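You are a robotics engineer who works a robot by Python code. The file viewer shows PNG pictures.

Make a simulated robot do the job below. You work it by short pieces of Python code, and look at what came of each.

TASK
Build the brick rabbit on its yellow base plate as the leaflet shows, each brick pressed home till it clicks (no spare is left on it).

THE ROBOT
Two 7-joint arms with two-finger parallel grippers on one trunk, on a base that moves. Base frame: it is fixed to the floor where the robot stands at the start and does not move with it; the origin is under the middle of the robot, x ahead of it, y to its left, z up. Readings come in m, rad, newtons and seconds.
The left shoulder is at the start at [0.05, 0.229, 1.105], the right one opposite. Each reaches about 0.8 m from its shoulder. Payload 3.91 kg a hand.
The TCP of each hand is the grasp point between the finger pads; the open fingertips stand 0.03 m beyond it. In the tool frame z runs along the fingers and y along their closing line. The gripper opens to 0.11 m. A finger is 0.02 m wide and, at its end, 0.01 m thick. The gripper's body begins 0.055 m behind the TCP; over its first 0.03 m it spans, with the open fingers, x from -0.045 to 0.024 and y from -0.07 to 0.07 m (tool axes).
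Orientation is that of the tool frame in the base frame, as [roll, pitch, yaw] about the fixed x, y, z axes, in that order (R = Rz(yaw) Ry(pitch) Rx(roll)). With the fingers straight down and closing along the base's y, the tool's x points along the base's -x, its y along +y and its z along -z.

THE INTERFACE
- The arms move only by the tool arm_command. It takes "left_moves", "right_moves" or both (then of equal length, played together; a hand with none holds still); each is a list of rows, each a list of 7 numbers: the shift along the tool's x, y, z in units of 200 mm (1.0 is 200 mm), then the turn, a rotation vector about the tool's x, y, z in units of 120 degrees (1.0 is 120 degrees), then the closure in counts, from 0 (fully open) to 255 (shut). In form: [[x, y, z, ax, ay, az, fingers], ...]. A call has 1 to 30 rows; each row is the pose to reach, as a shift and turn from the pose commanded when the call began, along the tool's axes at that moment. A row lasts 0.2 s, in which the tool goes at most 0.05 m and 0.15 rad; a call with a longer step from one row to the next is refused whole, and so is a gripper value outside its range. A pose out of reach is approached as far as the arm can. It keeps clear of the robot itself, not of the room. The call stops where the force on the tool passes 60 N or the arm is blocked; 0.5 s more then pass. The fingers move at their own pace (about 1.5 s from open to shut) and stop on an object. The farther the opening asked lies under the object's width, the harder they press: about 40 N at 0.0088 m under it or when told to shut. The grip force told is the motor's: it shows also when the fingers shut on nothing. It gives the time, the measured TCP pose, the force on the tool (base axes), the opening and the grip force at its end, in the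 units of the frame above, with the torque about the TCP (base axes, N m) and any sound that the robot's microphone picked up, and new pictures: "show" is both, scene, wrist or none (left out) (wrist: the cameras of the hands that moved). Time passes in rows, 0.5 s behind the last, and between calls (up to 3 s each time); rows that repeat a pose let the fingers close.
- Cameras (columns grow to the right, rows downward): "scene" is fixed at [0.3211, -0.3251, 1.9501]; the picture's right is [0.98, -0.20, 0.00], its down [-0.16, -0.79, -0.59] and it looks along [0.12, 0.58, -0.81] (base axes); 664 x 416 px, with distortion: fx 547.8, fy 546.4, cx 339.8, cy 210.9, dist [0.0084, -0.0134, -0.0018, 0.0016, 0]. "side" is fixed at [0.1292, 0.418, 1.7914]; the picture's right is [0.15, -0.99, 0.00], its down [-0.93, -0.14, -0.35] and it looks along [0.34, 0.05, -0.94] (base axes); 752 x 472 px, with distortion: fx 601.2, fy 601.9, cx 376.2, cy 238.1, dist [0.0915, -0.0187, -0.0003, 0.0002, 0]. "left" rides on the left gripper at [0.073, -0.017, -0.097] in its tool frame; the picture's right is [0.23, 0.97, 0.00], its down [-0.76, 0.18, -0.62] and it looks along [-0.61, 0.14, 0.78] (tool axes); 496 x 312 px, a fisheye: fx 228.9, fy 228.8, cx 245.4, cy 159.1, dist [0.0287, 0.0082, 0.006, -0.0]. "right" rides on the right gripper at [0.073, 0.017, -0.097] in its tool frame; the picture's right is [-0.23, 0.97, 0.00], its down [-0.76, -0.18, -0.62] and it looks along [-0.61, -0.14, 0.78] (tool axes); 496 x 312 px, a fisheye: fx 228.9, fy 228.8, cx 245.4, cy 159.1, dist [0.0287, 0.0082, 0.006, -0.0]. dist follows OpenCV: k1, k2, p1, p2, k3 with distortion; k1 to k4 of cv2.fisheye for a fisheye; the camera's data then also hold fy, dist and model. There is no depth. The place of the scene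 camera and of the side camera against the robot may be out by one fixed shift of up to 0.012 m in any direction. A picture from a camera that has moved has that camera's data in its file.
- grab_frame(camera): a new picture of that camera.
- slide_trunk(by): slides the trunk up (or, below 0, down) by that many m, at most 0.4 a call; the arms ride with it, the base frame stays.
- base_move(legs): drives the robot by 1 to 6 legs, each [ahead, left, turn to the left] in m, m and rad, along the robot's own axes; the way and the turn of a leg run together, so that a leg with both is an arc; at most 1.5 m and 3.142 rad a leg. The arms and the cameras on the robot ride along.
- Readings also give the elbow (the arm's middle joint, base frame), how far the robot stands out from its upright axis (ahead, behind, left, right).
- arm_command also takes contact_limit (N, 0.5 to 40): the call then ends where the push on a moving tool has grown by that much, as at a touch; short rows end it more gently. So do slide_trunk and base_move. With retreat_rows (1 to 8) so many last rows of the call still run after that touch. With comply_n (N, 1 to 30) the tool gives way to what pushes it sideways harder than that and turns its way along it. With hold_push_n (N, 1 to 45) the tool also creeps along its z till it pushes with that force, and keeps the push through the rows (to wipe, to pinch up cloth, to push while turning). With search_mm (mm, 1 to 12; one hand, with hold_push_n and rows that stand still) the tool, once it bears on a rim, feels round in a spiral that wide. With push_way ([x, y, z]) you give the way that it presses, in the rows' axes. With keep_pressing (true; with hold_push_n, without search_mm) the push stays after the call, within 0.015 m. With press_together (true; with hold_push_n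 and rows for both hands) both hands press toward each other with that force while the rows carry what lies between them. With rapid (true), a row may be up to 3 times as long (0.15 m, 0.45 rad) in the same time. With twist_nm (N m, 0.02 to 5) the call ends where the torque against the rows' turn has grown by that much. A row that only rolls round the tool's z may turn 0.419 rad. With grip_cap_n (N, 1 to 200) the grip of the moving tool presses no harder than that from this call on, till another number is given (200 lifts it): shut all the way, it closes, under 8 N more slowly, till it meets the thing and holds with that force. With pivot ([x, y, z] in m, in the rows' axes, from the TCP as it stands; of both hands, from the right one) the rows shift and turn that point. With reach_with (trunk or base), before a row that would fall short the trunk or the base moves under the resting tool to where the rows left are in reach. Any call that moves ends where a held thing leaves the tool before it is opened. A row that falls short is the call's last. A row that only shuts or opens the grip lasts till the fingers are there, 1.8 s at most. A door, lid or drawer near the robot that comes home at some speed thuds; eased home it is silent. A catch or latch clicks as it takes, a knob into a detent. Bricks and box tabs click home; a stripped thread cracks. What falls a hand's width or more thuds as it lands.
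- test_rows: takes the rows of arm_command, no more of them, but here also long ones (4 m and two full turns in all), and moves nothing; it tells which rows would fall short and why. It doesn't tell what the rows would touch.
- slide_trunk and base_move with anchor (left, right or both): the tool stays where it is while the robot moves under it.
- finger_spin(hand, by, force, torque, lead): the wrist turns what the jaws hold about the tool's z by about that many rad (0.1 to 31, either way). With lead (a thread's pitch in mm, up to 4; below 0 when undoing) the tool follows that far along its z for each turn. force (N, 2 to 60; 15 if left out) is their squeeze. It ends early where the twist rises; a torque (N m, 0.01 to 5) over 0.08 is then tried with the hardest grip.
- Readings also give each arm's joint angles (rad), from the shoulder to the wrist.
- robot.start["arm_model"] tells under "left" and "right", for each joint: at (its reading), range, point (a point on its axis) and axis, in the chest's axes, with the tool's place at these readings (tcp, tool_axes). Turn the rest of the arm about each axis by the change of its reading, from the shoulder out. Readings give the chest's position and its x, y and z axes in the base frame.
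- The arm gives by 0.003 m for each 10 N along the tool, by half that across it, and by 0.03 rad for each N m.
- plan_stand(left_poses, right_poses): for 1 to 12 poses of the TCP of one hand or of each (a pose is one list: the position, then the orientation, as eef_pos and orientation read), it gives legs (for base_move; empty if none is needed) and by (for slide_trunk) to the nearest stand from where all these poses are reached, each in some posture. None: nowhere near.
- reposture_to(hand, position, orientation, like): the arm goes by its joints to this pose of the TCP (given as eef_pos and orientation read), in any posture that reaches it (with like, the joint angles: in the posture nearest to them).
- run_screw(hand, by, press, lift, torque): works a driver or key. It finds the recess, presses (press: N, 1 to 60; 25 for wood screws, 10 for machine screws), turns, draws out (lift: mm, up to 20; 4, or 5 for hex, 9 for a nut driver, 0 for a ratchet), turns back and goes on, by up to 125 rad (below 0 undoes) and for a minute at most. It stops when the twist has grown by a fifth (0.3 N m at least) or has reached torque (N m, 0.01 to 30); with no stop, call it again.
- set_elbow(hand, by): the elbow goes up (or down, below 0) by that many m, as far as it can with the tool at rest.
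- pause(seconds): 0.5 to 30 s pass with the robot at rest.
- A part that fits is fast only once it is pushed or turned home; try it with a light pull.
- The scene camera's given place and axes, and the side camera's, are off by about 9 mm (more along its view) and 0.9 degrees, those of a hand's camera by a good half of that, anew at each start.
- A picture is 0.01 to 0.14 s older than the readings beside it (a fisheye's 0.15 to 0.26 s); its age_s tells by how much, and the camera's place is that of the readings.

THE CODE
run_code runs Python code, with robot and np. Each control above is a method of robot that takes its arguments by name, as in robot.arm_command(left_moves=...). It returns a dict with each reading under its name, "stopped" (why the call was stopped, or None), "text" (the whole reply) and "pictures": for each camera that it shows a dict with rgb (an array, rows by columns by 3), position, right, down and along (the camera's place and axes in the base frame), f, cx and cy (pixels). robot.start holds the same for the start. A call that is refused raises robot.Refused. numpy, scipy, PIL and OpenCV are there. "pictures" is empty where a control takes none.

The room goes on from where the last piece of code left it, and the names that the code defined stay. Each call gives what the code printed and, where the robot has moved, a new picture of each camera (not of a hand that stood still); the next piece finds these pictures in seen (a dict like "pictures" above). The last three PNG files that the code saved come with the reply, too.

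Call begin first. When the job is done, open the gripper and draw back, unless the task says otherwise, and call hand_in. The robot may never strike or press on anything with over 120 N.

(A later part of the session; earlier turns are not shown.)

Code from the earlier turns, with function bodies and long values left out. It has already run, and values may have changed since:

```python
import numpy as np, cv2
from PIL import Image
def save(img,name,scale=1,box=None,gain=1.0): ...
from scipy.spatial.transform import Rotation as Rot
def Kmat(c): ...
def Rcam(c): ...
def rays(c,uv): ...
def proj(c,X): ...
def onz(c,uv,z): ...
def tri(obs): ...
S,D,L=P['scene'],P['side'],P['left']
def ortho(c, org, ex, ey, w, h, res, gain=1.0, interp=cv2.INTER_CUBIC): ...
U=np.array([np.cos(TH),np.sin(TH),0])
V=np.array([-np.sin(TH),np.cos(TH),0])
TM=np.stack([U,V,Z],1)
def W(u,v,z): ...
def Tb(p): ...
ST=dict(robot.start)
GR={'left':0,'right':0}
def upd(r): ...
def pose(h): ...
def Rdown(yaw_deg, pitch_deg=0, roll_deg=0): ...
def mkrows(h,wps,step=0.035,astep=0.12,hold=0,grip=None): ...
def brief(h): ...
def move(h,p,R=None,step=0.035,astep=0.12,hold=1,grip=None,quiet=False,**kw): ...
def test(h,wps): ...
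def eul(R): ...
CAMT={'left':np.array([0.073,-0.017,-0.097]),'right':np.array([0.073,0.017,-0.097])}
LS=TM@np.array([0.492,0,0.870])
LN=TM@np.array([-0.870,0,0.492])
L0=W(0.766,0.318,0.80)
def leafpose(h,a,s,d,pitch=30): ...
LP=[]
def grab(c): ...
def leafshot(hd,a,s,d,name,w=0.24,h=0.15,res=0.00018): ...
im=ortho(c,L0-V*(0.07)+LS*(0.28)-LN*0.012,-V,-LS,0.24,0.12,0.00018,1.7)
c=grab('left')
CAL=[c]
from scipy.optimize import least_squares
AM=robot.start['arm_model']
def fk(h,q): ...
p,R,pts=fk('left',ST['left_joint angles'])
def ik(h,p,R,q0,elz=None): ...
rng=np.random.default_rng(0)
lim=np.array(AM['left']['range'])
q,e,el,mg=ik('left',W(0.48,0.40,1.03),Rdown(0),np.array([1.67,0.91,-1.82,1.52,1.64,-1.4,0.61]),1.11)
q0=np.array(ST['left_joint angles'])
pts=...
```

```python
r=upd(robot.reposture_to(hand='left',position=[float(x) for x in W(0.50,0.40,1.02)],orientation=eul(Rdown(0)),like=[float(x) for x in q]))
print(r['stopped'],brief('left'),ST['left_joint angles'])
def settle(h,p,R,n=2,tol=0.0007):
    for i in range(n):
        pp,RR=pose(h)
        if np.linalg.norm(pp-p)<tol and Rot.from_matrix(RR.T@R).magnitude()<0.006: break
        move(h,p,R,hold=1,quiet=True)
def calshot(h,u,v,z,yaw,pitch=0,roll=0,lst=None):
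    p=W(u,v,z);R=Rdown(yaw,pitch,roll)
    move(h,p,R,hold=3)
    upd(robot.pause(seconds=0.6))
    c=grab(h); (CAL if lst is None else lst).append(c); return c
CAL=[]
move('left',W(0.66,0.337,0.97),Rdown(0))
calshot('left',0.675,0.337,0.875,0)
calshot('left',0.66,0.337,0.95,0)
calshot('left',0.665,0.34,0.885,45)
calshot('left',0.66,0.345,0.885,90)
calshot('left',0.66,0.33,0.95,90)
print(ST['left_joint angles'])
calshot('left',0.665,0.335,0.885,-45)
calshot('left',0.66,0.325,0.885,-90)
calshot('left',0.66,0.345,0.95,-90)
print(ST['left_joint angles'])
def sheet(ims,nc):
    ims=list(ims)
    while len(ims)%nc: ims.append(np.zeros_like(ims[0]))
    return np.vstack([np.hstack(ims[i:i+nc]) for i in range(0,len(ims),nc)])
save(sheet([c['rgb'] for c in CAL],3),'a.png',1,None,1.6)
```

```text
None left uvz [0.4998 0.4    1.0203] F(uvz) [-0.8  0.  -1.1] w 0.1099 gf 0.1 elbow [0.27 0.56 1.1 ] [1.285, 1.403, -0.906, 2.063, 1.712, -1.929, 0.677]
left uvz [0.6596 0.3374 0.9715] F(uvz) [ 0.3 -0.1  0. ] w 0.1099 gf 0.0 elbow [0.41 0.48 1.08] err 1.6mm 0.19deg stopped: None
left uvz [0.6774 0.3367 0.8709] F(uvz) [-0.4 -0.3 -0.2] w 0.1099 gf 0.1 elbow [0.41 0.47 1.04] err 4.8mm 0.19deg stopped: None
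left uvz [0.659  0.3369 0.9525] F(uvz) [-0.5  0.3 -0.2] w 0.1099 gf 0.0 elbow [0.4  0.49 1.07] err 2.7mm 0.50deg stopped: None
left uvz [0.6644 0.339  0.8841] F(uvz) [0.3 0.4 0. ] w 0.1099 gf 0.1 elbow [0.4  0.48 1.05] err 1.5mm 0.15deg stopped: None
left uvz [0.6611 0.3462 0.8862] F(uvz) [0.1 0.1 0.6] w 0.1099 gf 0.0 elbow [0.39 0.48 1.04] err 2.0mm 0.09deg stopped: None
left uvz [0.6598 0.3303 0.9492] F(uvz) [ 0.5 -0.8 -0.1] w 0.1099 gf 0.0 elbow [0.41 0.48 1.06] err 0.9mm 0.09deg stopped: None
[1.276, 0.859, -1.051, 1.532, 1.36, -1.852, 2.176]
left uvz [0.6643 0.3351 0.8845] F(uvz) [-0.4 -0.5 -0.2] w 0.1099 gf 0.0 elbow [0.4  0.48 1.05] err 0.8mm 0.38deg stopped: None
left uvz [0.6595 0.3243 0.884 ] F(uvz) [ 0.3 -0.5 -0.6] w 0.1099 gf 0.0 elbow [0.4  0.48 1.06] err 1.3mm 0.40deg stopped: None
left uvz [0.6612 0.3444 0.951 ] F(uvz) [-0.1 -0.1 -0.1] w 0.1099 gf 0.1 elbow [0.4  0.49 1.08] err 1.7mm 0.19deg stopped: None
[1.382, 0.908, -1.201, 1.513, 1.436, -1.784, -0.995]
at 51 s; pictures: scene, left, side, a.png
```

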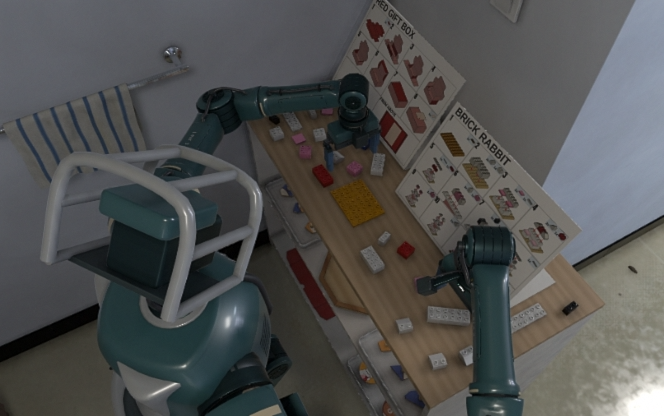

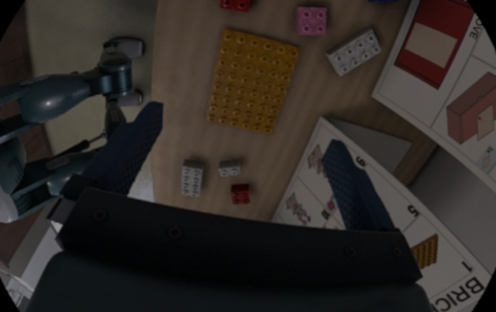

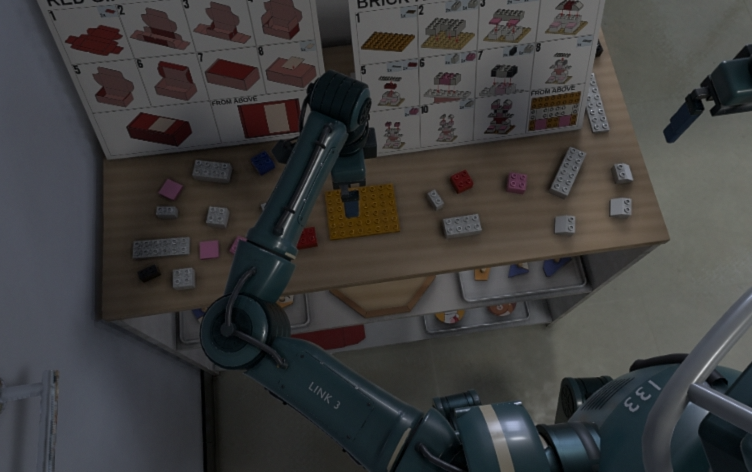

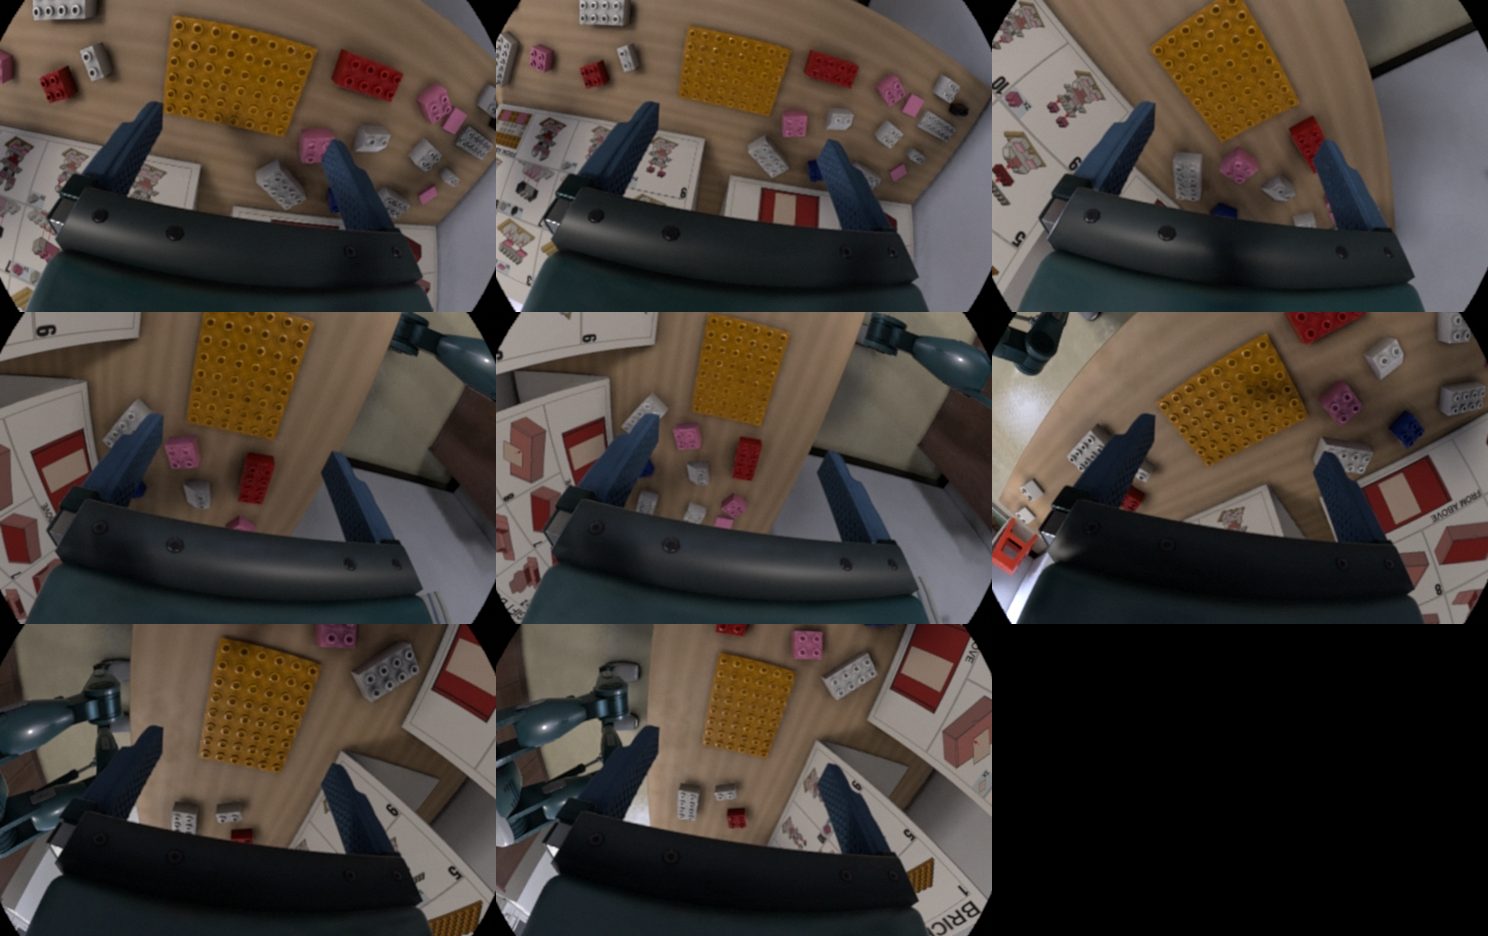

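```python
def top(c,u,v,z,wu=0.16,wv=0.18,res=0.0004,gain=1.8):
    return ortho(c,W(u+wu/2,v+wv/2,z),-V,-U,wv,wu,res,gain)
ims=[top(c,0.66,0.337,0.805) for c in CAL]
Image.fromarray(sheet(ims,3)).save('a.png')
for c in CAL:
    p,R=c['tcp']; print((R.T@(c['position']-p)).round(4),Rot.from_matrix(R.T@Rcam(c)).as_rotvec().round(4),c['age_s'])
```

```text
[ 0.0733 -0.0167 -0.0973] [-0.5659 -0.4507  1.2861] 0.199
[ 0.0739 -0.0162 -0.0979] [-0.5661 -0.45    1.2889] 0.191
[ 0.0718 -0.019  -0.0982] [-0.5686 -0.4485  1.2869] 0.179
[ 0.0737 -0.017  -0.0965] [-0.5687 -0.4511  1.2872] 0.202
[ 0.0731 -0.0161 -0.0986] [-0.5675 -0.4513  1.2883] 0.194
[ 0.073  -0.0171 -0.0981] [-0.5688 -0.4517  1.2873] 0.206
[ 0.0727 -0.0146 -0.0982] [-0.5653 -0.4497  1.2904] 0.194
[ 0.0729 -0.0165 -0.097 ] [-0.5676 -0.4486  1.2875] 0.187
at 51 s; pictures: a.png
```

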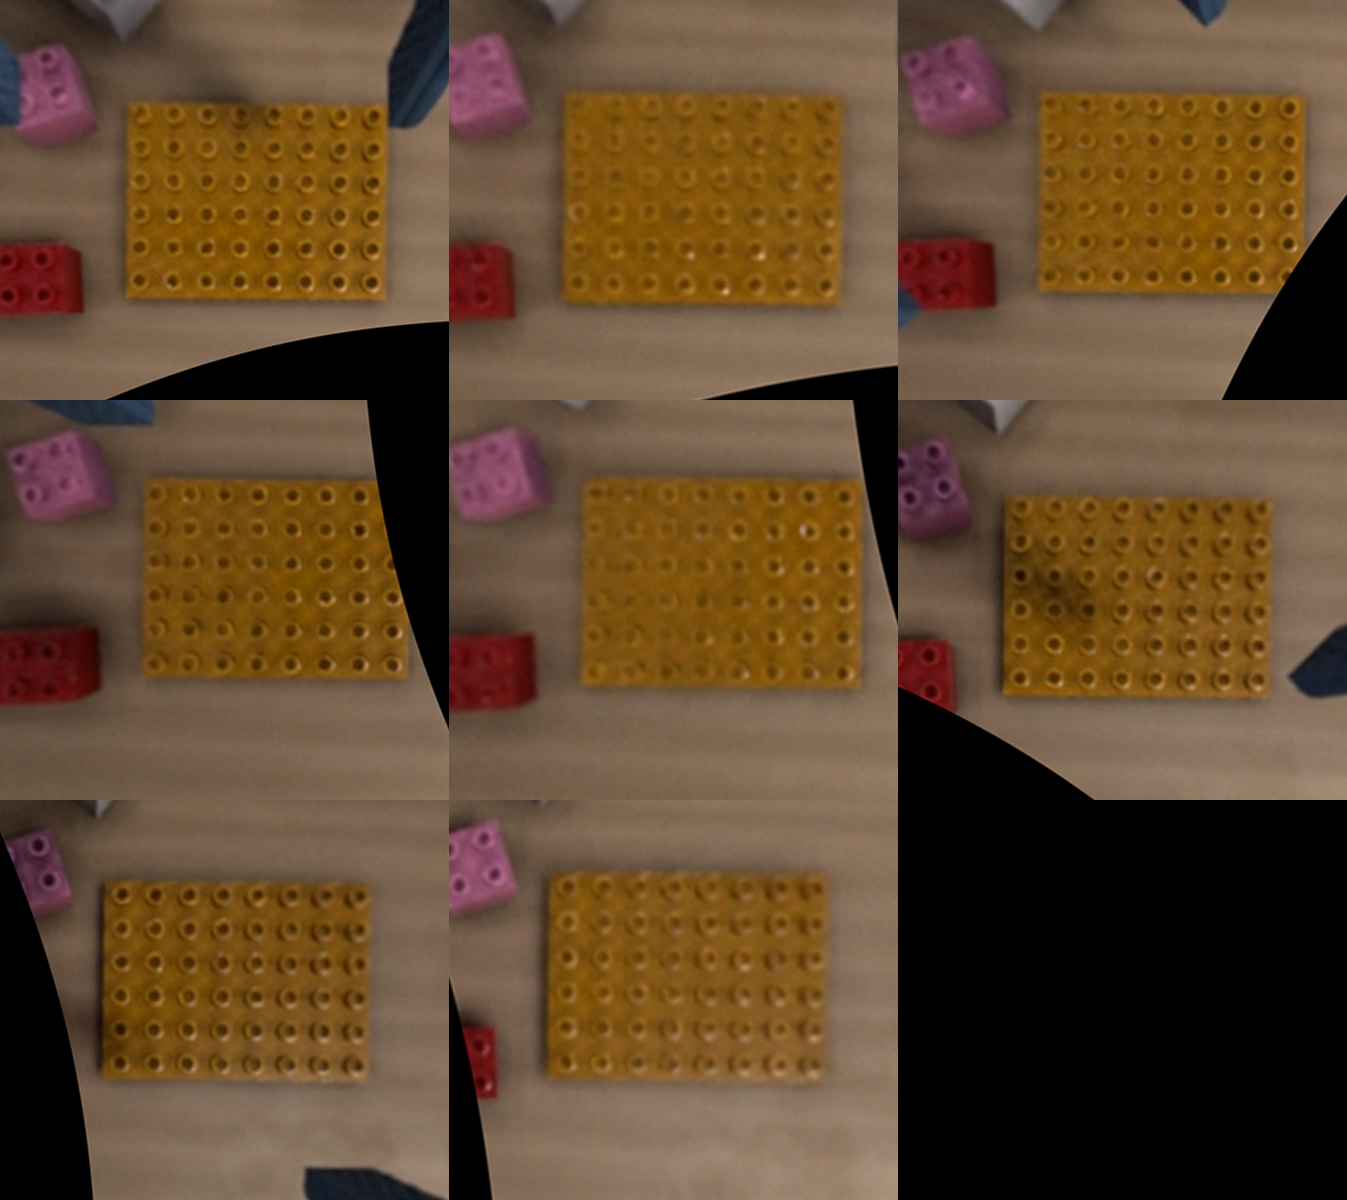

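```python
from scipy import ndimage as ndi
PIT=0.016
GRID=np.array([[(i-2.5)*PIT,(j-3.5)*PIT,0] for i in range(6) for j in range(8)])
def camwith(c,pos,R):
    d=dict(c); d['position']=np.array(pos); d['right'],d['down'],d['along']=R[:,0],R[:,1],R[:,2]; return d
def Rz(a): return Rot.from_euler('z',a).as_matrix()
def studresp(c,org,Rp,wu,wv,res=0.0002,ch=None):
    o=org+Rp@np.array([wu/2,wv/2,0])
    im=ortho(c,o,-Rp[:,1],-Rp[:,0],wv,wu,res,1.0).astype(float)
    g=np.log(im.sum(2)+10)
    yy,xx=np.mgrid[-30:31,-30:31]; rr=np.hypot(xx,yy)*res
    a=(rr<0.0026).astype(float); b=((rr>0.0032)&(rr<0.0046)).astype(float)
    k=b/b.sum()-a/a.sum()
    return cv2.filter2D(g,-1,k),im,o
def findstuds(c,org,Rp,pts,rad=0.003,res=0.0002,thr=0.04):
    wu=2*np.abs(pts[:,0]).max()+0.03; wv=2*np.abs(pts[:,1]).max()+0.03
    rs,im,o=studresp(c,org,Rp,wu,wv,res); out=[];n=int(rad/res)
    for k,p in enumerate(pts):
        i=int(round((wu/2-p[0])/res)); j=int(round((wv/2-p[1])/res))
        if im[i-30:i+31,j-30:j+31].sum(2).min()<1: continue
        w=rs[i-n:i+n+1,j-n:j+n+1]; a,b=np.unravel_index(w.argmax(),w.shape)
        if a in(0,2*n) or b in (0,2*n) or w[a,b]<thr: continue
        da=0.5*(w[a-1,b]-w[a+1,b])/(w[a-1,b]-2*w[a,b]+w[a+1,b]); db=0.5*(w[a,b-1]-w[a,b+1])/(w[a,b-1]-2*w[a,b]+w[a,b+1])
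        X=o-Rp[:,0]*(i-n+a+da)*res-Rp[:,1]*(j-n+b+db)*res
        out.append((k,proj(c,X),w[a,b]))
    return out
def platecenter(c,z=0.772):
    im=top(c,0.66,0.337,z,0.2,0.22,0.0005,1).astype(float)
    m=(im[...,0]>2.5*im[...,2])&(im[...,1]>0.5*im[...,0])&(im[...,0]>30)
    ii,jj=np.nonzero(ndi.binary_opening(m,iterations=3))
    return 0.76-np.percentile(ii,0.5)*0.0005-0.047, 0.447-np.percentile(jj,0.5)*0.0005-0.063
OBS=[]
for c in CAL:
    u,v=platecenter(c); f=findstuds(c,W(u,v,0.772),TM@Rz(np.radians(-0.6)),GRID,0.005); OBS.append(f); print(round(u,4),round(v,4),len(f))
RM0=Rot.from_rotvec(np.mean([Rot.from_matrix(c['tcp'][1].T@Rcam(c)).as_rotvec() for c in CAL],0)).as_matrix()
def pnp(c,f,Xw):
    idx=[a[0] for a in f]; uv=np.array([a[1] for a in f]); R0=Rcam(c)
    def res(x): return (proj(camwith(c,c['position']+x[:3],Rot.from_rotvec(x[3:]).as_matrix()@R0),Xw[idx])-uv).ravel()
    s=least_squares(res,np.zeros(6),loss='soft_l1',f_scale=0.3,x_scale=[.001]*3+[.005]*3)
    return s.x,np.sqrt(np.mean(s.fun**2)),np.median(np.abs(s.fun))
Xw=W(0.66,0.33,0.772)+GRID@TM.T
for c,f in zip(CAL,OBS):
    x,e,m=pnp(c,f,Xw); print((Tb(x[:3])*1000).round(1),np.degrees(Tb(x[3:])).round(2),round(e,2),round(m,2))
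```

```text
0.671 0.325 48
0.6715 0.3265 44
0.6695 0.3255 47
0.6665 0.3245 44
0.666 0.326 48
0.6725 0.324 48
0.6715 0.3205 48
0.672 0.3215 48
[-9.4  5.2  0.9] [-0.37  0.84  0.54] 0.09 0.06
[-5.1  3.1  0.1] [-0.02  1.39  0.63] 0.51 0.11
[-7.2  6.6 -0.4] [-0.84  0.68  0.6 ] 0.14 0.09
[-6.5  8.5  0. ] [-1.08 -0.16  0.55] 0.14 0.09
[-7.6 12.1  0.4] [-1.82 -0.57  0.66] 0.52 0.14
[-11.5   4.9  -1.1] [0.44 0.68 0.6 ] 0.11 0.07
[-13.1   6.6   0.6] [1.02 0.1  0.66] 0.09 0.06
[-18.3   4.1   1.2] [ 1.44 -0.79  0.71] 0.97 0.11
at 51 s; pictures: none, as the robot has not moved
```

```python
r=upd(robot.slide_trunk(by=0.06)); print(r['stopped'],brief('left'),brief('right'),ST['chest position'])
def aim(h,tgt,yaw,pitch,roll,d,ang=22):
    R=Rdown(yaw,pitch,roll); a=np.radians(ang)
    cam=tgt-R@np.array([-np.sin(a),0,np.cos(a)])*d
    return cam-R@CAMT[h],R
PC=W(0.669,0.324,0.772)
for yaw,pitch,roll,d in [(-90,0,0,0.21),(-90,20,0,0.22),(-90,-20,0,0.22),(-45,0,20,0.22),(0,0,20,0.22),(0,0,-20,0.22),(0,22,0,0.22),(0,-15,0,0.22),(45,0,0,0.2),(90,20,0,0.22),(90,-20,0,0.22),(90,0,0,0.21),(0,0,0,0.19)]:
    p,R=aim('left',PC,yaw,pitch,roll,d)
    tips=[Tb(p+R@np.array([0,s*0.06,0.03]))[2] for s in(-1,1)]
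    t=test('left',[(p,R)])
    if 'every row' not in t or min(tips)<0.815: print('skip',yaw,pitch,roll,t[:100],tips); continue
    move('left',p,R,hold=3); upd(robot.pause(seconds=0.6))
    c=grab('left'); c['q']=ST['left_joint angles']; CAL.append(c)
print(len(CAL))
```

```text
None left uvz [0.6616 0.3453 1.0096] F(uvz) [-0.2 -0.6  0.7] w 0.1099 gf 0.1 elbow [0.4  0.49 1.14] right uvz [ 0.6001 -0.151   1.1411] F(uvz) [ 0.4 -0.7  0. ] w 0.1100 gf 0.1 elbow [ 0.43 -0.39  1.26] [0.1321, 0.0685, 1.1729]
left uvz [0.6852 0.3293 0.8718] F(uvz) [-0.1 -0.4  0. ] w 0.1099 gf 0.1 elbow [0.42 0.46 1.09] err 2.3mm 0.27deg stopped: None
left uvz [0.6858 0.3677 0.8681] F(uvz) [-1.4  0.3  0.5] w 0.1099 gf 0.0 elbow [0.39 0.48 1.08] err 2.1mm 0.43deg stopped: None
left uvz [0.6865 0.2971 0.8747] F(uvz) [1.6 0.9 0.3] w 0.1099 gf 0.1 elbow [0.45 0.42 1.09] err 1.4mm 0.41deg stopped: None
left uvz [0.6465 0.315  0.88  ] F(uvz) [-0.3 -0.1  0. ] w 0.1099 gf 0.0 elbow [0.39 0.48 1.08] err 2.3mm 0.55deg stopped: None
left uvz [0.6609 0.3035 0.8769] F(uvz) [ 0.4 -0.7  0.1] w 0.1099 gf 0.1 elbow [0.43 0.43 1.06] err 1.9mm 0.43deg stopped: None
left uvz [0.6576 0.3774 0.8678] F(uvz) [-0.8  0.7 -0.3] w 0.1099 gf 0.1 elbow [0.36 0.5  1.06] err 2.4mm 0.25deg stopped: None
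left uvz [0.6202 0.3413 0.8684] F(uvz) [-1.1  0.5 -0.1] w 0.1099 gf 0.1 elbow [0.31 0.53 1.07] err 0.8mm 0.20deg stopped: None
left uvz [0.6885 0.3398 0.8783] F(uvz) [0.  0.4 0.1] w 0.1099 gf 0.2 elbow [0.45 0.41 1.07] err 1.5mm 0.44deg stopped: None
left uvz [0.6559 0.335  0.8598] F(uvz) [-0.2 -0.7 -0.3] w 0.1099 gf 0.1 elbow [0.38 0.47 1.05] err 0.8mm 0.30deg stopped: None
left uvz [0.6512 0.2785 0.869 ] F(uvz) [-0.  -0.1 -0.3] w 0.1099 gf 0.1 elbow [0.43 0.41 1.03] err 0.8mm 0.39deg stopped: None
left uvz [0.6542 0.3518 0.8773] F(uvz) [ 0.7 -0.5  0.9] w 0.1099 gf 0.0 elbow [0.36 0.48 1.03] err 2.7mm 0.31deg stopped: None
left uvz [0.6499 0.3189 0.8685] F(uvz) [ 0.5  0.4 -0.1] w 0.1099 gf 0.1 elbow [0.38 0.46 1.03] err 2.5mm 0.28deg stopped: None
left uvz [0.672  0.3407 0.851 ] F(uvz) [ 0.4  0.1 -0.1] w 0.1099 gf 0.0 elbow [0.4  0.46 1.05] err 1.3mm 0.20deg stopped: None
21
at 87 s; pictures: scene, right, left, side
```

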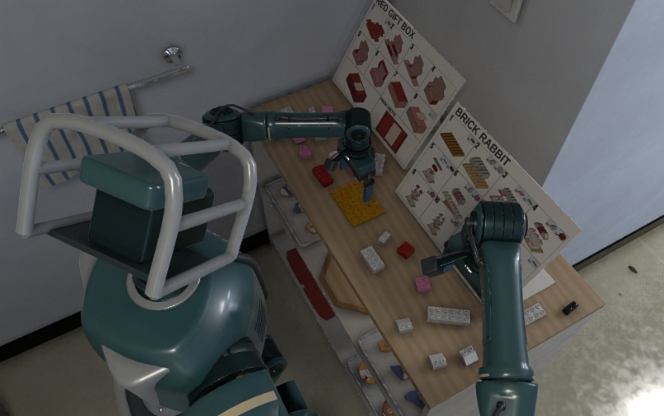

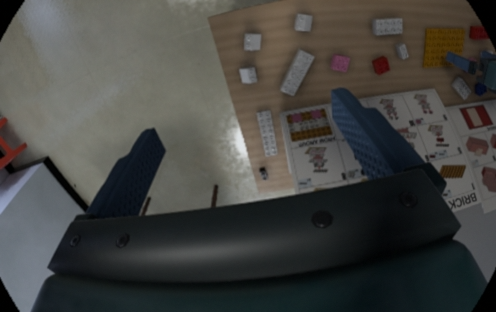

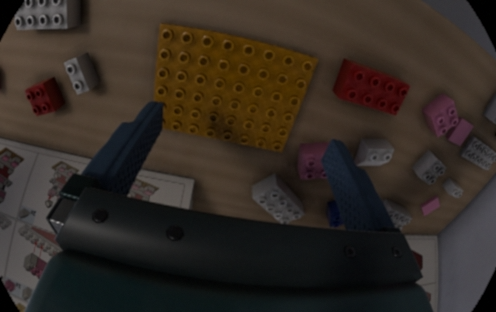

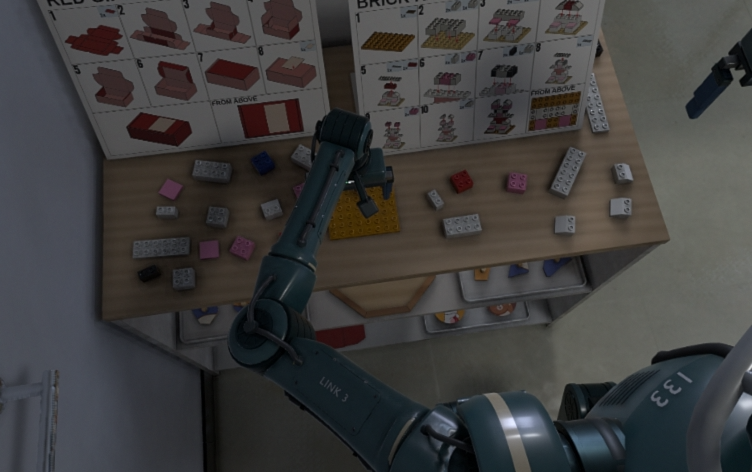

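```python
NOM={'left':(np.array([0.073,-0.017,-0.097]),RM0)}
def tcpest(c,h='left'):
    # average of the two noisy readings (TCP and camera place)
    p,R=c['tcp']; t0,M0=NOM[h]
    R2=Rcam(c)@M0.T
    Rm=R@Rot.from_rotvec(Rot.from_matrix(R.T@R2).as_rotvec()/2).as_matrix()
    p2=c['position']-Rm@t0
    return (p+p2)/2,Rm
def calcam(c,h='left',mount=None,tcp=None):
    t,M=mount if mount is not None else MOUNT[h]
    p,R=tcp if tcp is not None else tcpest(c,h)
    return camwith(c,p+R@t,R@M)
def solve(CAL,OBS,h='left',sp=0.0008,sr=0.002,fixplate=None):
    n=len(CAL); T=[tcpest(c,h) for c in CAL]
    def unpack(x):
        mount=(NOM[h][0]+x[:3],Rot.from_rotvec(x[3:6]).as_matrix()@NOM[h][1])
        org=W(0.669+x[6],0.324+x[7],0.772+x[8]); Rp=TM@Rot.from_rotvec(x[9:12]).as_matrix()
        return mount,org,Rp
    def res(x):
        mount,org,Rp=unpack(x); Xw=org+(GRID*(1+x[12]))@Rp.T; out=[]
        for i,(c,f) in enumerate(zip(CAL,OBS)):
            d=x[13+6*i:19+6*i]
            cc=calcam(c,h,mount,(T[i][0]+d[:3],Rot.from_rotvec(d[3:]).as_matrix()@T[i][1]))
            e=(proj(cc,Xw[[a[0] for a in f]])-np.array([a[1] for a in f])).ravel()/0.3
            e=np.sign(e)*np.sqrt(2*np.log1p(e**2/2))
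            out+= [e,d[:3]/sp,d[3:]/sr]
        out+=[x[:3]/0.005,x[3:6]/0.01,x[9:11]/0.002,[x[12]/0.005]]
        return np.concatenate(out)
    s=least_squares(res,np.zeros(13+6*n),x_scale=0.001)
    cov=np.linalg.inv(s.jac.T@s.jac)
    return s.x,np.sqrt(np.diag(cov)),unpack(s.x)
x,sd,(mount,PO,PR)=solve(CAL[:8],OBS[:8])
for it in range(2):
    OBS=[findstuds(calcam(c,'left',mount),PO,PR,GRID,0.0035,thr=0.07) for c in CAL]
    x,sd,(mount,PO,PR)=solve(CAL,OBS)
    print([len(f) for f in OBS])
    print('mount mm',x[:3]*1000,sd[:3]*1000,'deg',np.degrees(x[3:6]),np.degrees(sd[3:6]))
    print('plate',Tb(PO),sd[6:9]*1000,np.degrees(x[9:12]),'scale',x[12],sd[12])
d=x[13:].reshape(-1,6); print((d[:,:3]*1000).std(0),np.degrees(d[:,3:]).std(0))
print(np.c_[Tb(d[:,:3])*1000,np.degrees(d[:,3:])].round(2))
MOUNT={'left':mount}
```

```text
[48, 47, 47, 44, 48, 48, 48, 48, 48, 48, 48, 48, 47, 48, 48, 47, 47, 48, 48, 48, 46]
mount mm [ 0.3132 -2.0741  0.6807] [0.4175 0.4545 1.127 ] deg [ 0.2678  0.7909 -0.1985] [0.0652 0.061  0.2172]
plate [0.6693 0.3226 0.7705] [0.2082 0.2078 0.8028] [-0.0049  0.0719 -0.3901] scale 0.003043012432552558 0.0039177095501216315
[48, 47, 47, 44, 48, 48, 48, 48, 48, 48, 48, 48, 47, 48, 48, 47, 47, 48, 48, 48, 46]
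mount mm [ 0.3144 -2.0738  0.6848] [0.4175 0.4545 1.127 ] deg [ 0.2685  0.7905 -0.2005] [0.0652 0.061  0.2172]
plate [0.6693 0.3226 0.7705] [0.2082 0.2078 0.8028] [-0.0042  0.0728 -0.3882] scale 0.003037851175515911 0.003917747311735942
[0.3685 0.3976 0.4161] [0.0387 0.0318 0.0311]
[[-0.39 -0.    0.69 -0.04  0.02  0.01]
 [ 0.69 -0.14 -0.53  0.01  0.02  0.01]
 [ 0.2   0.54 -0.34 -0.    0.04  0.02]
 [-0.02  0.09 -0.59 -0.03  0.01 -0.04]
 [ 0.09  0.09 -0.42 -0.04 -0.03  0.01]
 [ 0.04 -0.51 -0.53 -0.   -0.    0.  ]
 [ 0.33  0.13  0.48  0.06 -0.01 -0.02]
 [-0.51 -0.18 -0.19  0.05  0.03 -0.01]
 [ 0.53 -0.23  0.21  0.05 -0.03 -0.04]
 [-0.24 -0.24  0.81 -0.06 -0.06 -0.01]
 [-0.13  0.08  0.18  0.02  0.04 -0.05]
 [-0.7   0.44  0.46 -0.03 -0.03 -0.02]
 [-0.49 -0.11 -0.02 -0.02 -0.01 -0.04]
 [ 0.21  0.85  0.53 -0.04  0.02  0.08]
 [ 0.41  0.1   0.05  0.01 -0.09  0.05]
 [ 0.37  0.43  0.21  0.02 -0.01 -0.01]
 [-0.27 -0.11 -0.53 -0.01  0.03  0.  ]
 [ 0.66  0.23 -0.35  0.1   0.02 -0.03]
 [-0.19 -0.14  0.03  0.01 -0.01  0.01]
 [-0.1  -0.84 -0.12 -0.   -0.02  0.05]
 [-0.49 -0.49 -0.03 -0.03  0.04  0.01]]
at 87 s; pictures: none, as the robot has not moved
```

```python
def look(h='left'):
    upd(robot.pause(seconds=0.5)); c=grab(h); cc=calcam(c,h); cc['raw']=c; cc['tcpe']=tcpest(c,h); return cc
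SV=[]
move('left',W(0.66,0.34,0.95),Rdown(0))
for u,v,z,yaw,pt in [(0.66,0.55,0.95,45,0),(0.66,0.13,0.95,0,0)]:
    t=test('left',[(W(u,v,z),Rdown(yaw,pt))]); print(t)
    move('left',W(u,v,z),Rdown(yaw,pt),hold=2); SV.append(look())
def gridtop(c,u0,u1,v0,v1,z,res,gain=1.8,step=0.05):
    im=ortho(c,W(u1,v1,z),-V,-U,v1-v0,u1-u0,res,gain).copy()
    for v in np.arange(np.ceil(v0/step)*step,v1,step):
        k=int((v1-v)/res); cv2.line(im,(k,0),(k,10),(0,255,0),1); cv2.putText(im,'%.2f'%v,(k+2,20),0,0.45,(255,255,0),1)
        for u in np.arange(np.ceil(u0/step)*step,u1,step):
            cv2.drawMarker(im,(k,int((u1-u)/res)),(0,255,0),cv2.MARKER_CROSS,7,1)
    for u in np.arange(np.ceil(u0/step)*step,u1,step):
        k=int((u1-u)/res); cv2.putText(im,'%.2f'%u,(2,k-2),0,0.45,(255,255,0),1)
    return im
Image.fromarray(gridtop(SV[0],0.52,0.84,0.36,0.82,0.782,0.0004)).save('a.png')
Image.fromarray(gridtop(SV[1],0.52,1.0,-0.22,0.30,0.782,0.0005)).save('b.png')
for c in (CAL[6],): 
    save(c['rgb'],'c.png',3,(0,0,250,312),2)
```

```text
left uvz [0.6593 0.3417 0.9506] F(uvz) [ 0.1 -0.  -0.4] w 0.1099 gf 0.0 elbow [0.4  0.48 1.09] err 1.9mm 0.11deg stopped: None
every row is in reach
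left uvz [0.6625 0.5478 0.9495] F(uvz) [-0.1  0.1  0. ] w 0.1099 gf 0.0 elbow [0.36 0.51 1.11] err 3.4mm 0.19deg stopped: None
every row is in reach
left uvz [0.6577 0.1306 0.949 ] F(uvz) [0.6 0.1 0.3] w 0.1099 gf 0.1 elbow [0.48 0.36 1.08] err 2.5mm 0.14deg stopped: None
at 94 s; pictures: scene, left, side, a.png, b.png, c.png
```

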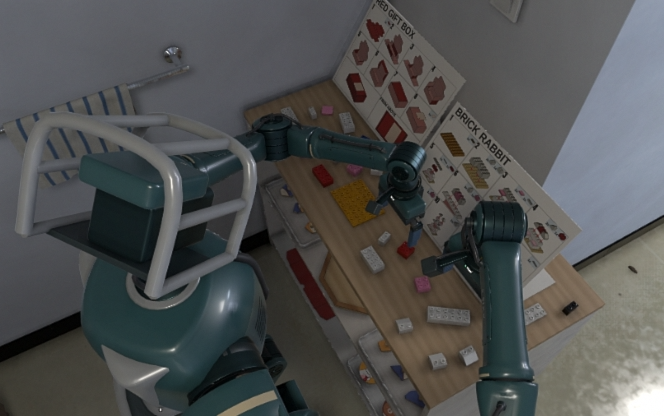

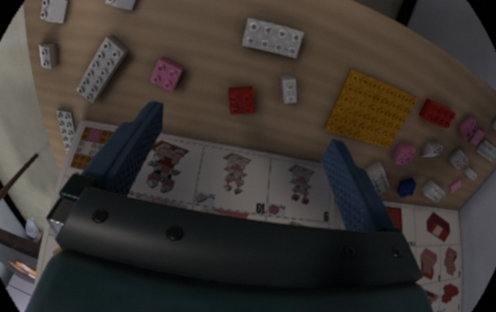

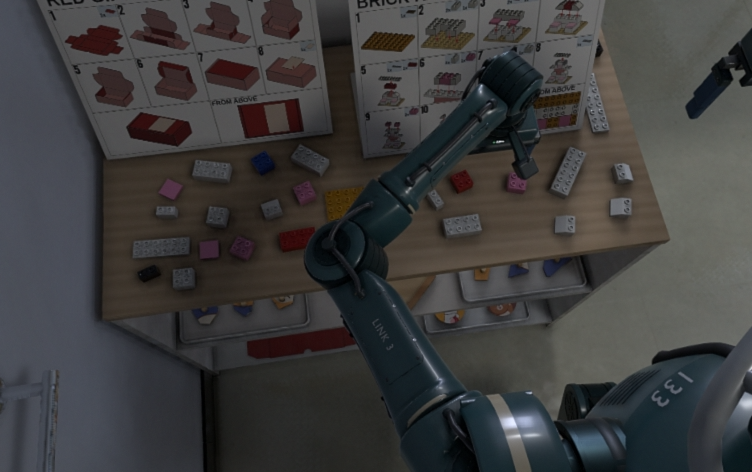

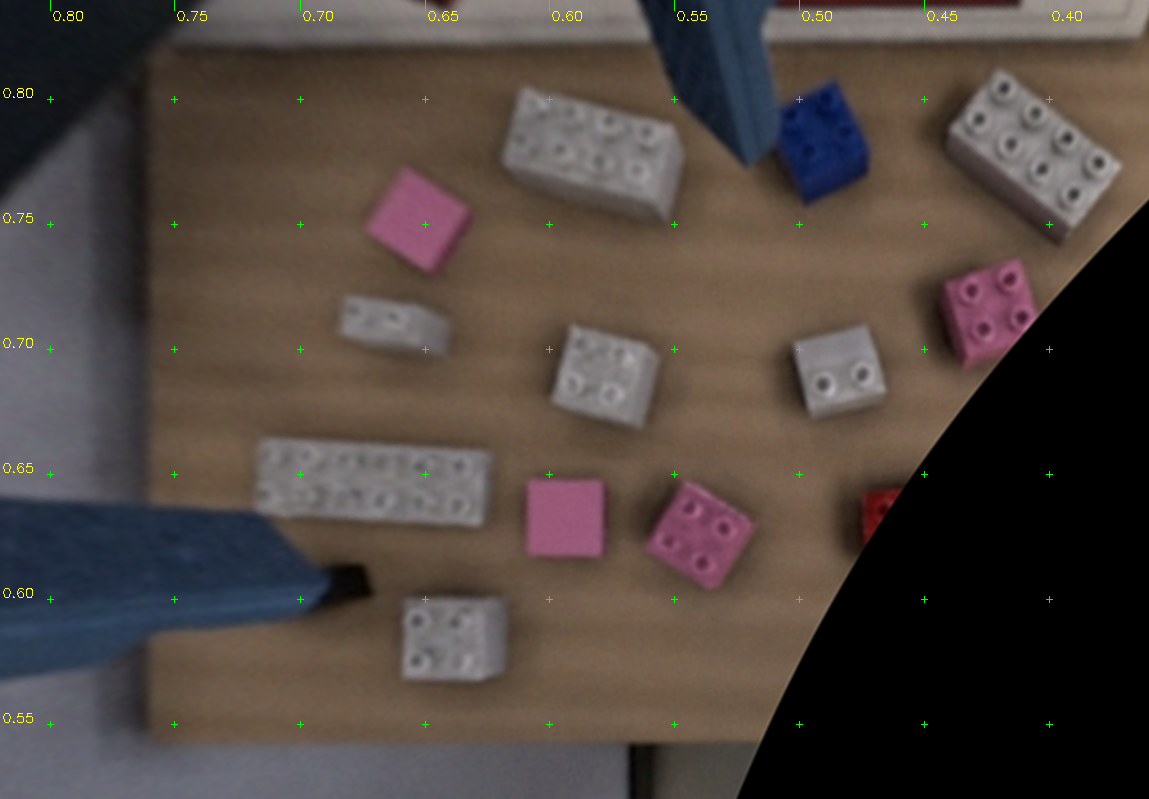

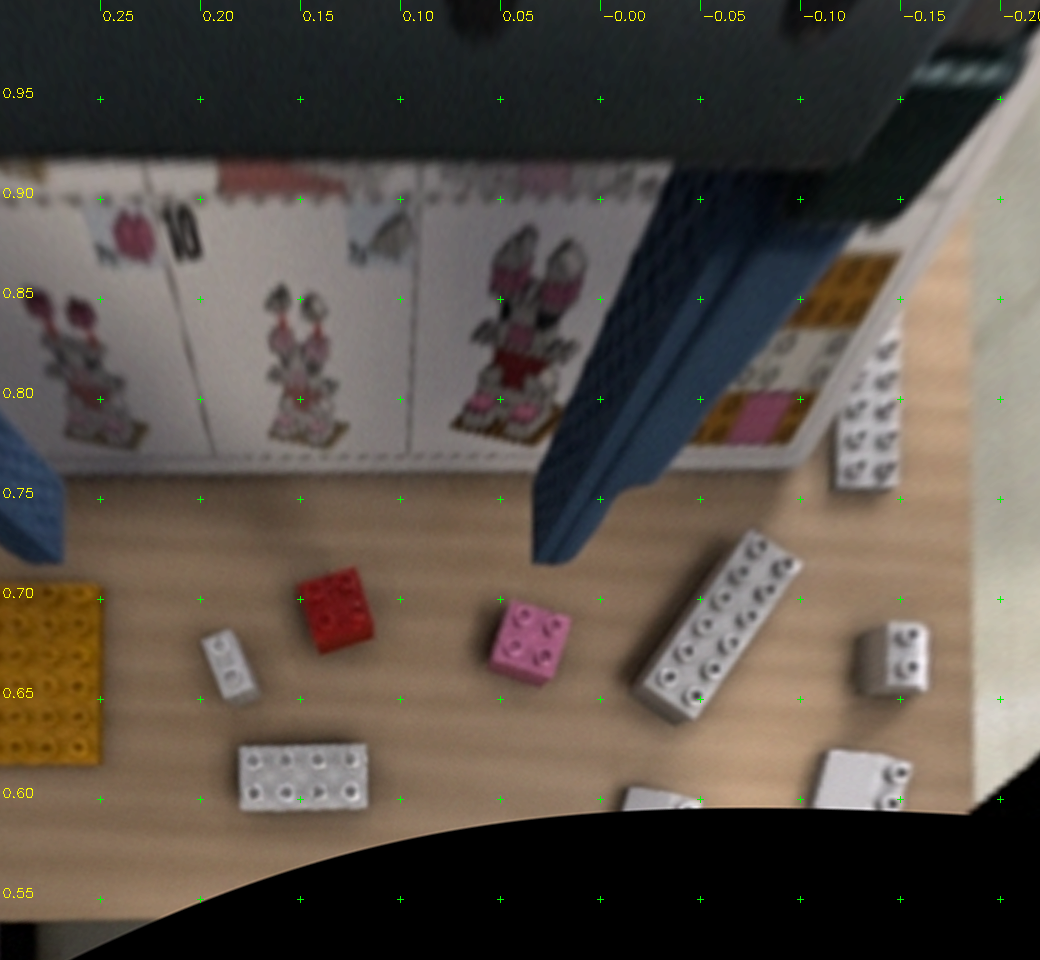

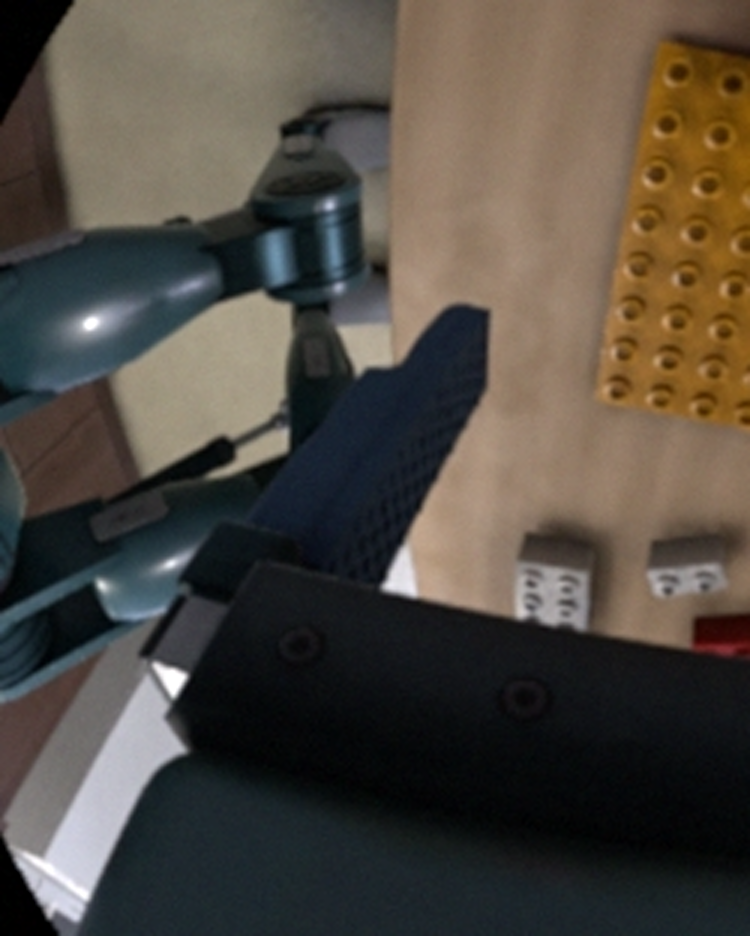

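```python
print('foot',Tb(onz(D,[(455,396),(582,378)],0.15)),Tb(onz(D,[(455,396),(582,378)],0.4)))
CMD={h:pose(h) for h in('left','right')}
def mkrows(h,wps,step=0.035,astep=0.12,hold=0,grip=None):
    p0,R0=CMD[h]; pa,Ra=p0,R0; rows=[]; ps=[]
    g=GR[h] if grip is None else grip
    for p,R in wps:
        p=np.array(p,float)
        if R is None: R=Ra
        rv=Rot.from_matrix(Ra.T@R).as_rotvec()
        n=max(1,int(np.ceil(max(np.linalg.norm(p-pa)/step,np.linalg.norm(rv)/astep))))
        for i in range(1,n+1):
            pi=pa+(p-pa)*i/n; Ri=Ra@Rot.from_rotvec(rv*i/n).as_matrix()
            rows.append(list(R0.T@(pi-p0)/0.2)+list(Rot.from_matrix(R0.T@Ri).as_rotvec()/np.radians(120))+[g])
        pa,Ra=p,R
    rows+= [rows[-1]]*hold
    return [[float(x) for x in r] for r in rows]
def rowpose(h,row):
    p0,R0=CMD[h]; return p0+R0@np.array(row[:3])*0.2, R0@Rot.from_rotvec(np.array(row[3:6])*np.radians(120)).as_matrix()
def blend(h,tgt,g=0.35,meas=None):
    pm,Rm=pose(h) if meas is None else meas; p,R=tgt
    rv=Rot.from_matrix(R.T@Rm).as_rotvec()
    if np.linalg.norm(pm-p)>0.005 or np.linalg.norm(rv)>0.02: g=1
    CMD[h]=(p+g*(pm-p),R@Rot.from_rotvec(rv*g).as_matrix())
def resync():
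    for h in('left','right'): CMD[h]=pose(h)
def extra(r):
    keys=('time_s','left_','right_','trunk travel','robot x','stands out','chest')
    return ' | '.join(l for l in r['text'].split('\n') if not l.startswith(keys))
def send(h,rows,g=0.35,**kw):
    tgt=rowpose(h,rows[-1])
    r=upd(robot.arm_command(**{h+'_moves':rows},**kw))
    if r['stopped'] or 'hold_push_n' in kw: CMD[h]=pose(h)
    else: blend(h,tgt,g)
    return r
def move(h,p,R=None,step=0.035,astep=0.12,hold=1,grip=None,quiet=False,g=0.35,**kw):
    if grip is not None: GR[h]=grip
    if R is None: R=CMD[h][1]
    for it in range(6):
        rows=mkrows(h,[(p,R)],step,astep,hold)
        more=len(rows)>30
        if more: rows=rows[:28]
        r=send(h,rows,g,**kw)
        if r['stopped'] or not more: break
    pp,RR=pose(h); err=np.linalg.norm(pp-p); ex=extra(r)
    if not quiet or r['stopped'] or err>0.005 or ex:
        print(brief(h),'err %.1fmm'%(1000*err),'%.2fdeg'%(np.degrees(Rot.from_matrix(RR.T@R).magnitude())),'stopped:',r['stopped'],ex)
    return r
def setgrip(h,cnt,n=2,**kw):
    GR[h]=cnt; r=send(h,[[0,0,0,0,0,0,float(cnt)]]*n,g=0,**kw); return r
def cnt(w): return float(np.clip(255*(1-w/0.11),0,255))
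move('left',W(0.578,0.30,0.86),Rdown(0),grip=255,hold=3)
cf=look(); save(cf['rgb'],'a.png',4,(150,50,350,250),2)
move('left',W(0.578,0.30,0.81),Rdown(0))
r=move('left',W(0.578,0.30,0.78),Rdown(0),step=0.0015,contact_limit=3)
print(r['text'])
ct=look(); save(ct['rgb'],'b.png',4,(150,50,350,250),2)
print(Tb(ct['tcpe'][0]))
move('left',W(0.578,0.30,0.86),Rdown(0))
```

```text
foot [[ 0.3759  0.1365  0.15  ]
 [ 0.3786 -0.2037  0.15  ]] [[ 0.3555  0.1712  0.4   ]
 [ 0.3578 -0.1171  0.4   ]]
left uvz [0.5775 0.3009 0.8604] F(uvz) [ 0.1  1.2 -0.2] w 0.0002 gf 29.2 elbow [0.35 0.5  1.06] err 1.1mm 0.22deg stopped: None left joints allow a turn about the tool's z of: [3.84, -2.269]
left uvz [0.5791 0.2987 0.8096] F(uvz) [-0.9 -0.3 -0.9] w 0.0002 gf 29.1 elbow [0.35 0.5  1.05] err 1.8mm 0.14deg stopped: None left joints allow a turn about the tool's z of: [3.84, -2.793]
left uvz [0.5778 0.2999 0.7894] F(uvz) [0.  0.5 0.7] w 0.0002 gf 28.8 elbow [0.35 0.49 1.04] err 9.4mm 0.14deg stopped: stopped in row 16 (left hand): the force on the tool changed by as much as was asked; the commanded pose now lies on the row's line, as far along as the tool got left joints allow a turn about the tool's z of: [3.84, -3.142] | stopped in row 16 (left hand): the force on the tool changed by as much as was asked; the commanded pose now lies on the row's line, as far along as the tool got
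time_s: 101.5
left_eef_pos: [0.4696, 0.4508, 0.7894]
left_orientation: [3.14, 0.001, -2.857]
left_ft_force: [-0.1, 0.5, 0.7]
left_torque: [-0.01, 0.0, -0.01]
left_grip_width: 0.0002
left_grasp_force: 28.8
left_joint angles: [0.803, 0.916, -1.173, 1.723, 1.091, -1.408, 0.763]
left_elbow: [0.2011, 0.5704, 1.0401]
right_eef_pos: [0.617, 0.024, 1.1429]
right_orientation: [-3.139, 0.0, -2.852]
right_ft_force: [0.4, -0.1, 0.0]
right_torque: [0.04, 0.02, -0.03]
right_grip_width: 0.11
right_grasp_force: 0.1
right_joint angles: [1.918, 0.698, -1.534, 1.681, -1.274, 1.799, -2.131]
right_elbow: [0.5187, -0.2504, 1.2591]
left joints allow a turn about the tool's z of: [3.84, -3.142]
trunk travel left (down, up): [-0.394, 0.109]
robot x, y, heading: [0.1353, 0.0673, 0.275]
stands out: [0.5, 0.295, 0.534, 0.475]
chest position: [0.1332, 0.0679, 1.1748]
chest axes: [[0.9618, 0.2737, 0.0001], [-0.2737, 0.9618, 0.0], [0.0, 0.0, 1.0]]
stopped in row 16 (left hand): the force on the tool changed by as much as was asked; the commanded pose now lies on the row's line, as far along as the tool got
[0.578  0.3004 0.7897]
left uvz [0.5796 0.3013 0.8599] F(uvz) [-0.9  0.3  0.6] w 0.0002 gf 29.3 elbow [0.35 0.5  1.06] err 2.0mm 0.14deg stopped: None left joints allow a turn about the tool's z of: [3.84, -2.269]
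at 104 s; pictures: scene, left, side, a.png, b.png
```

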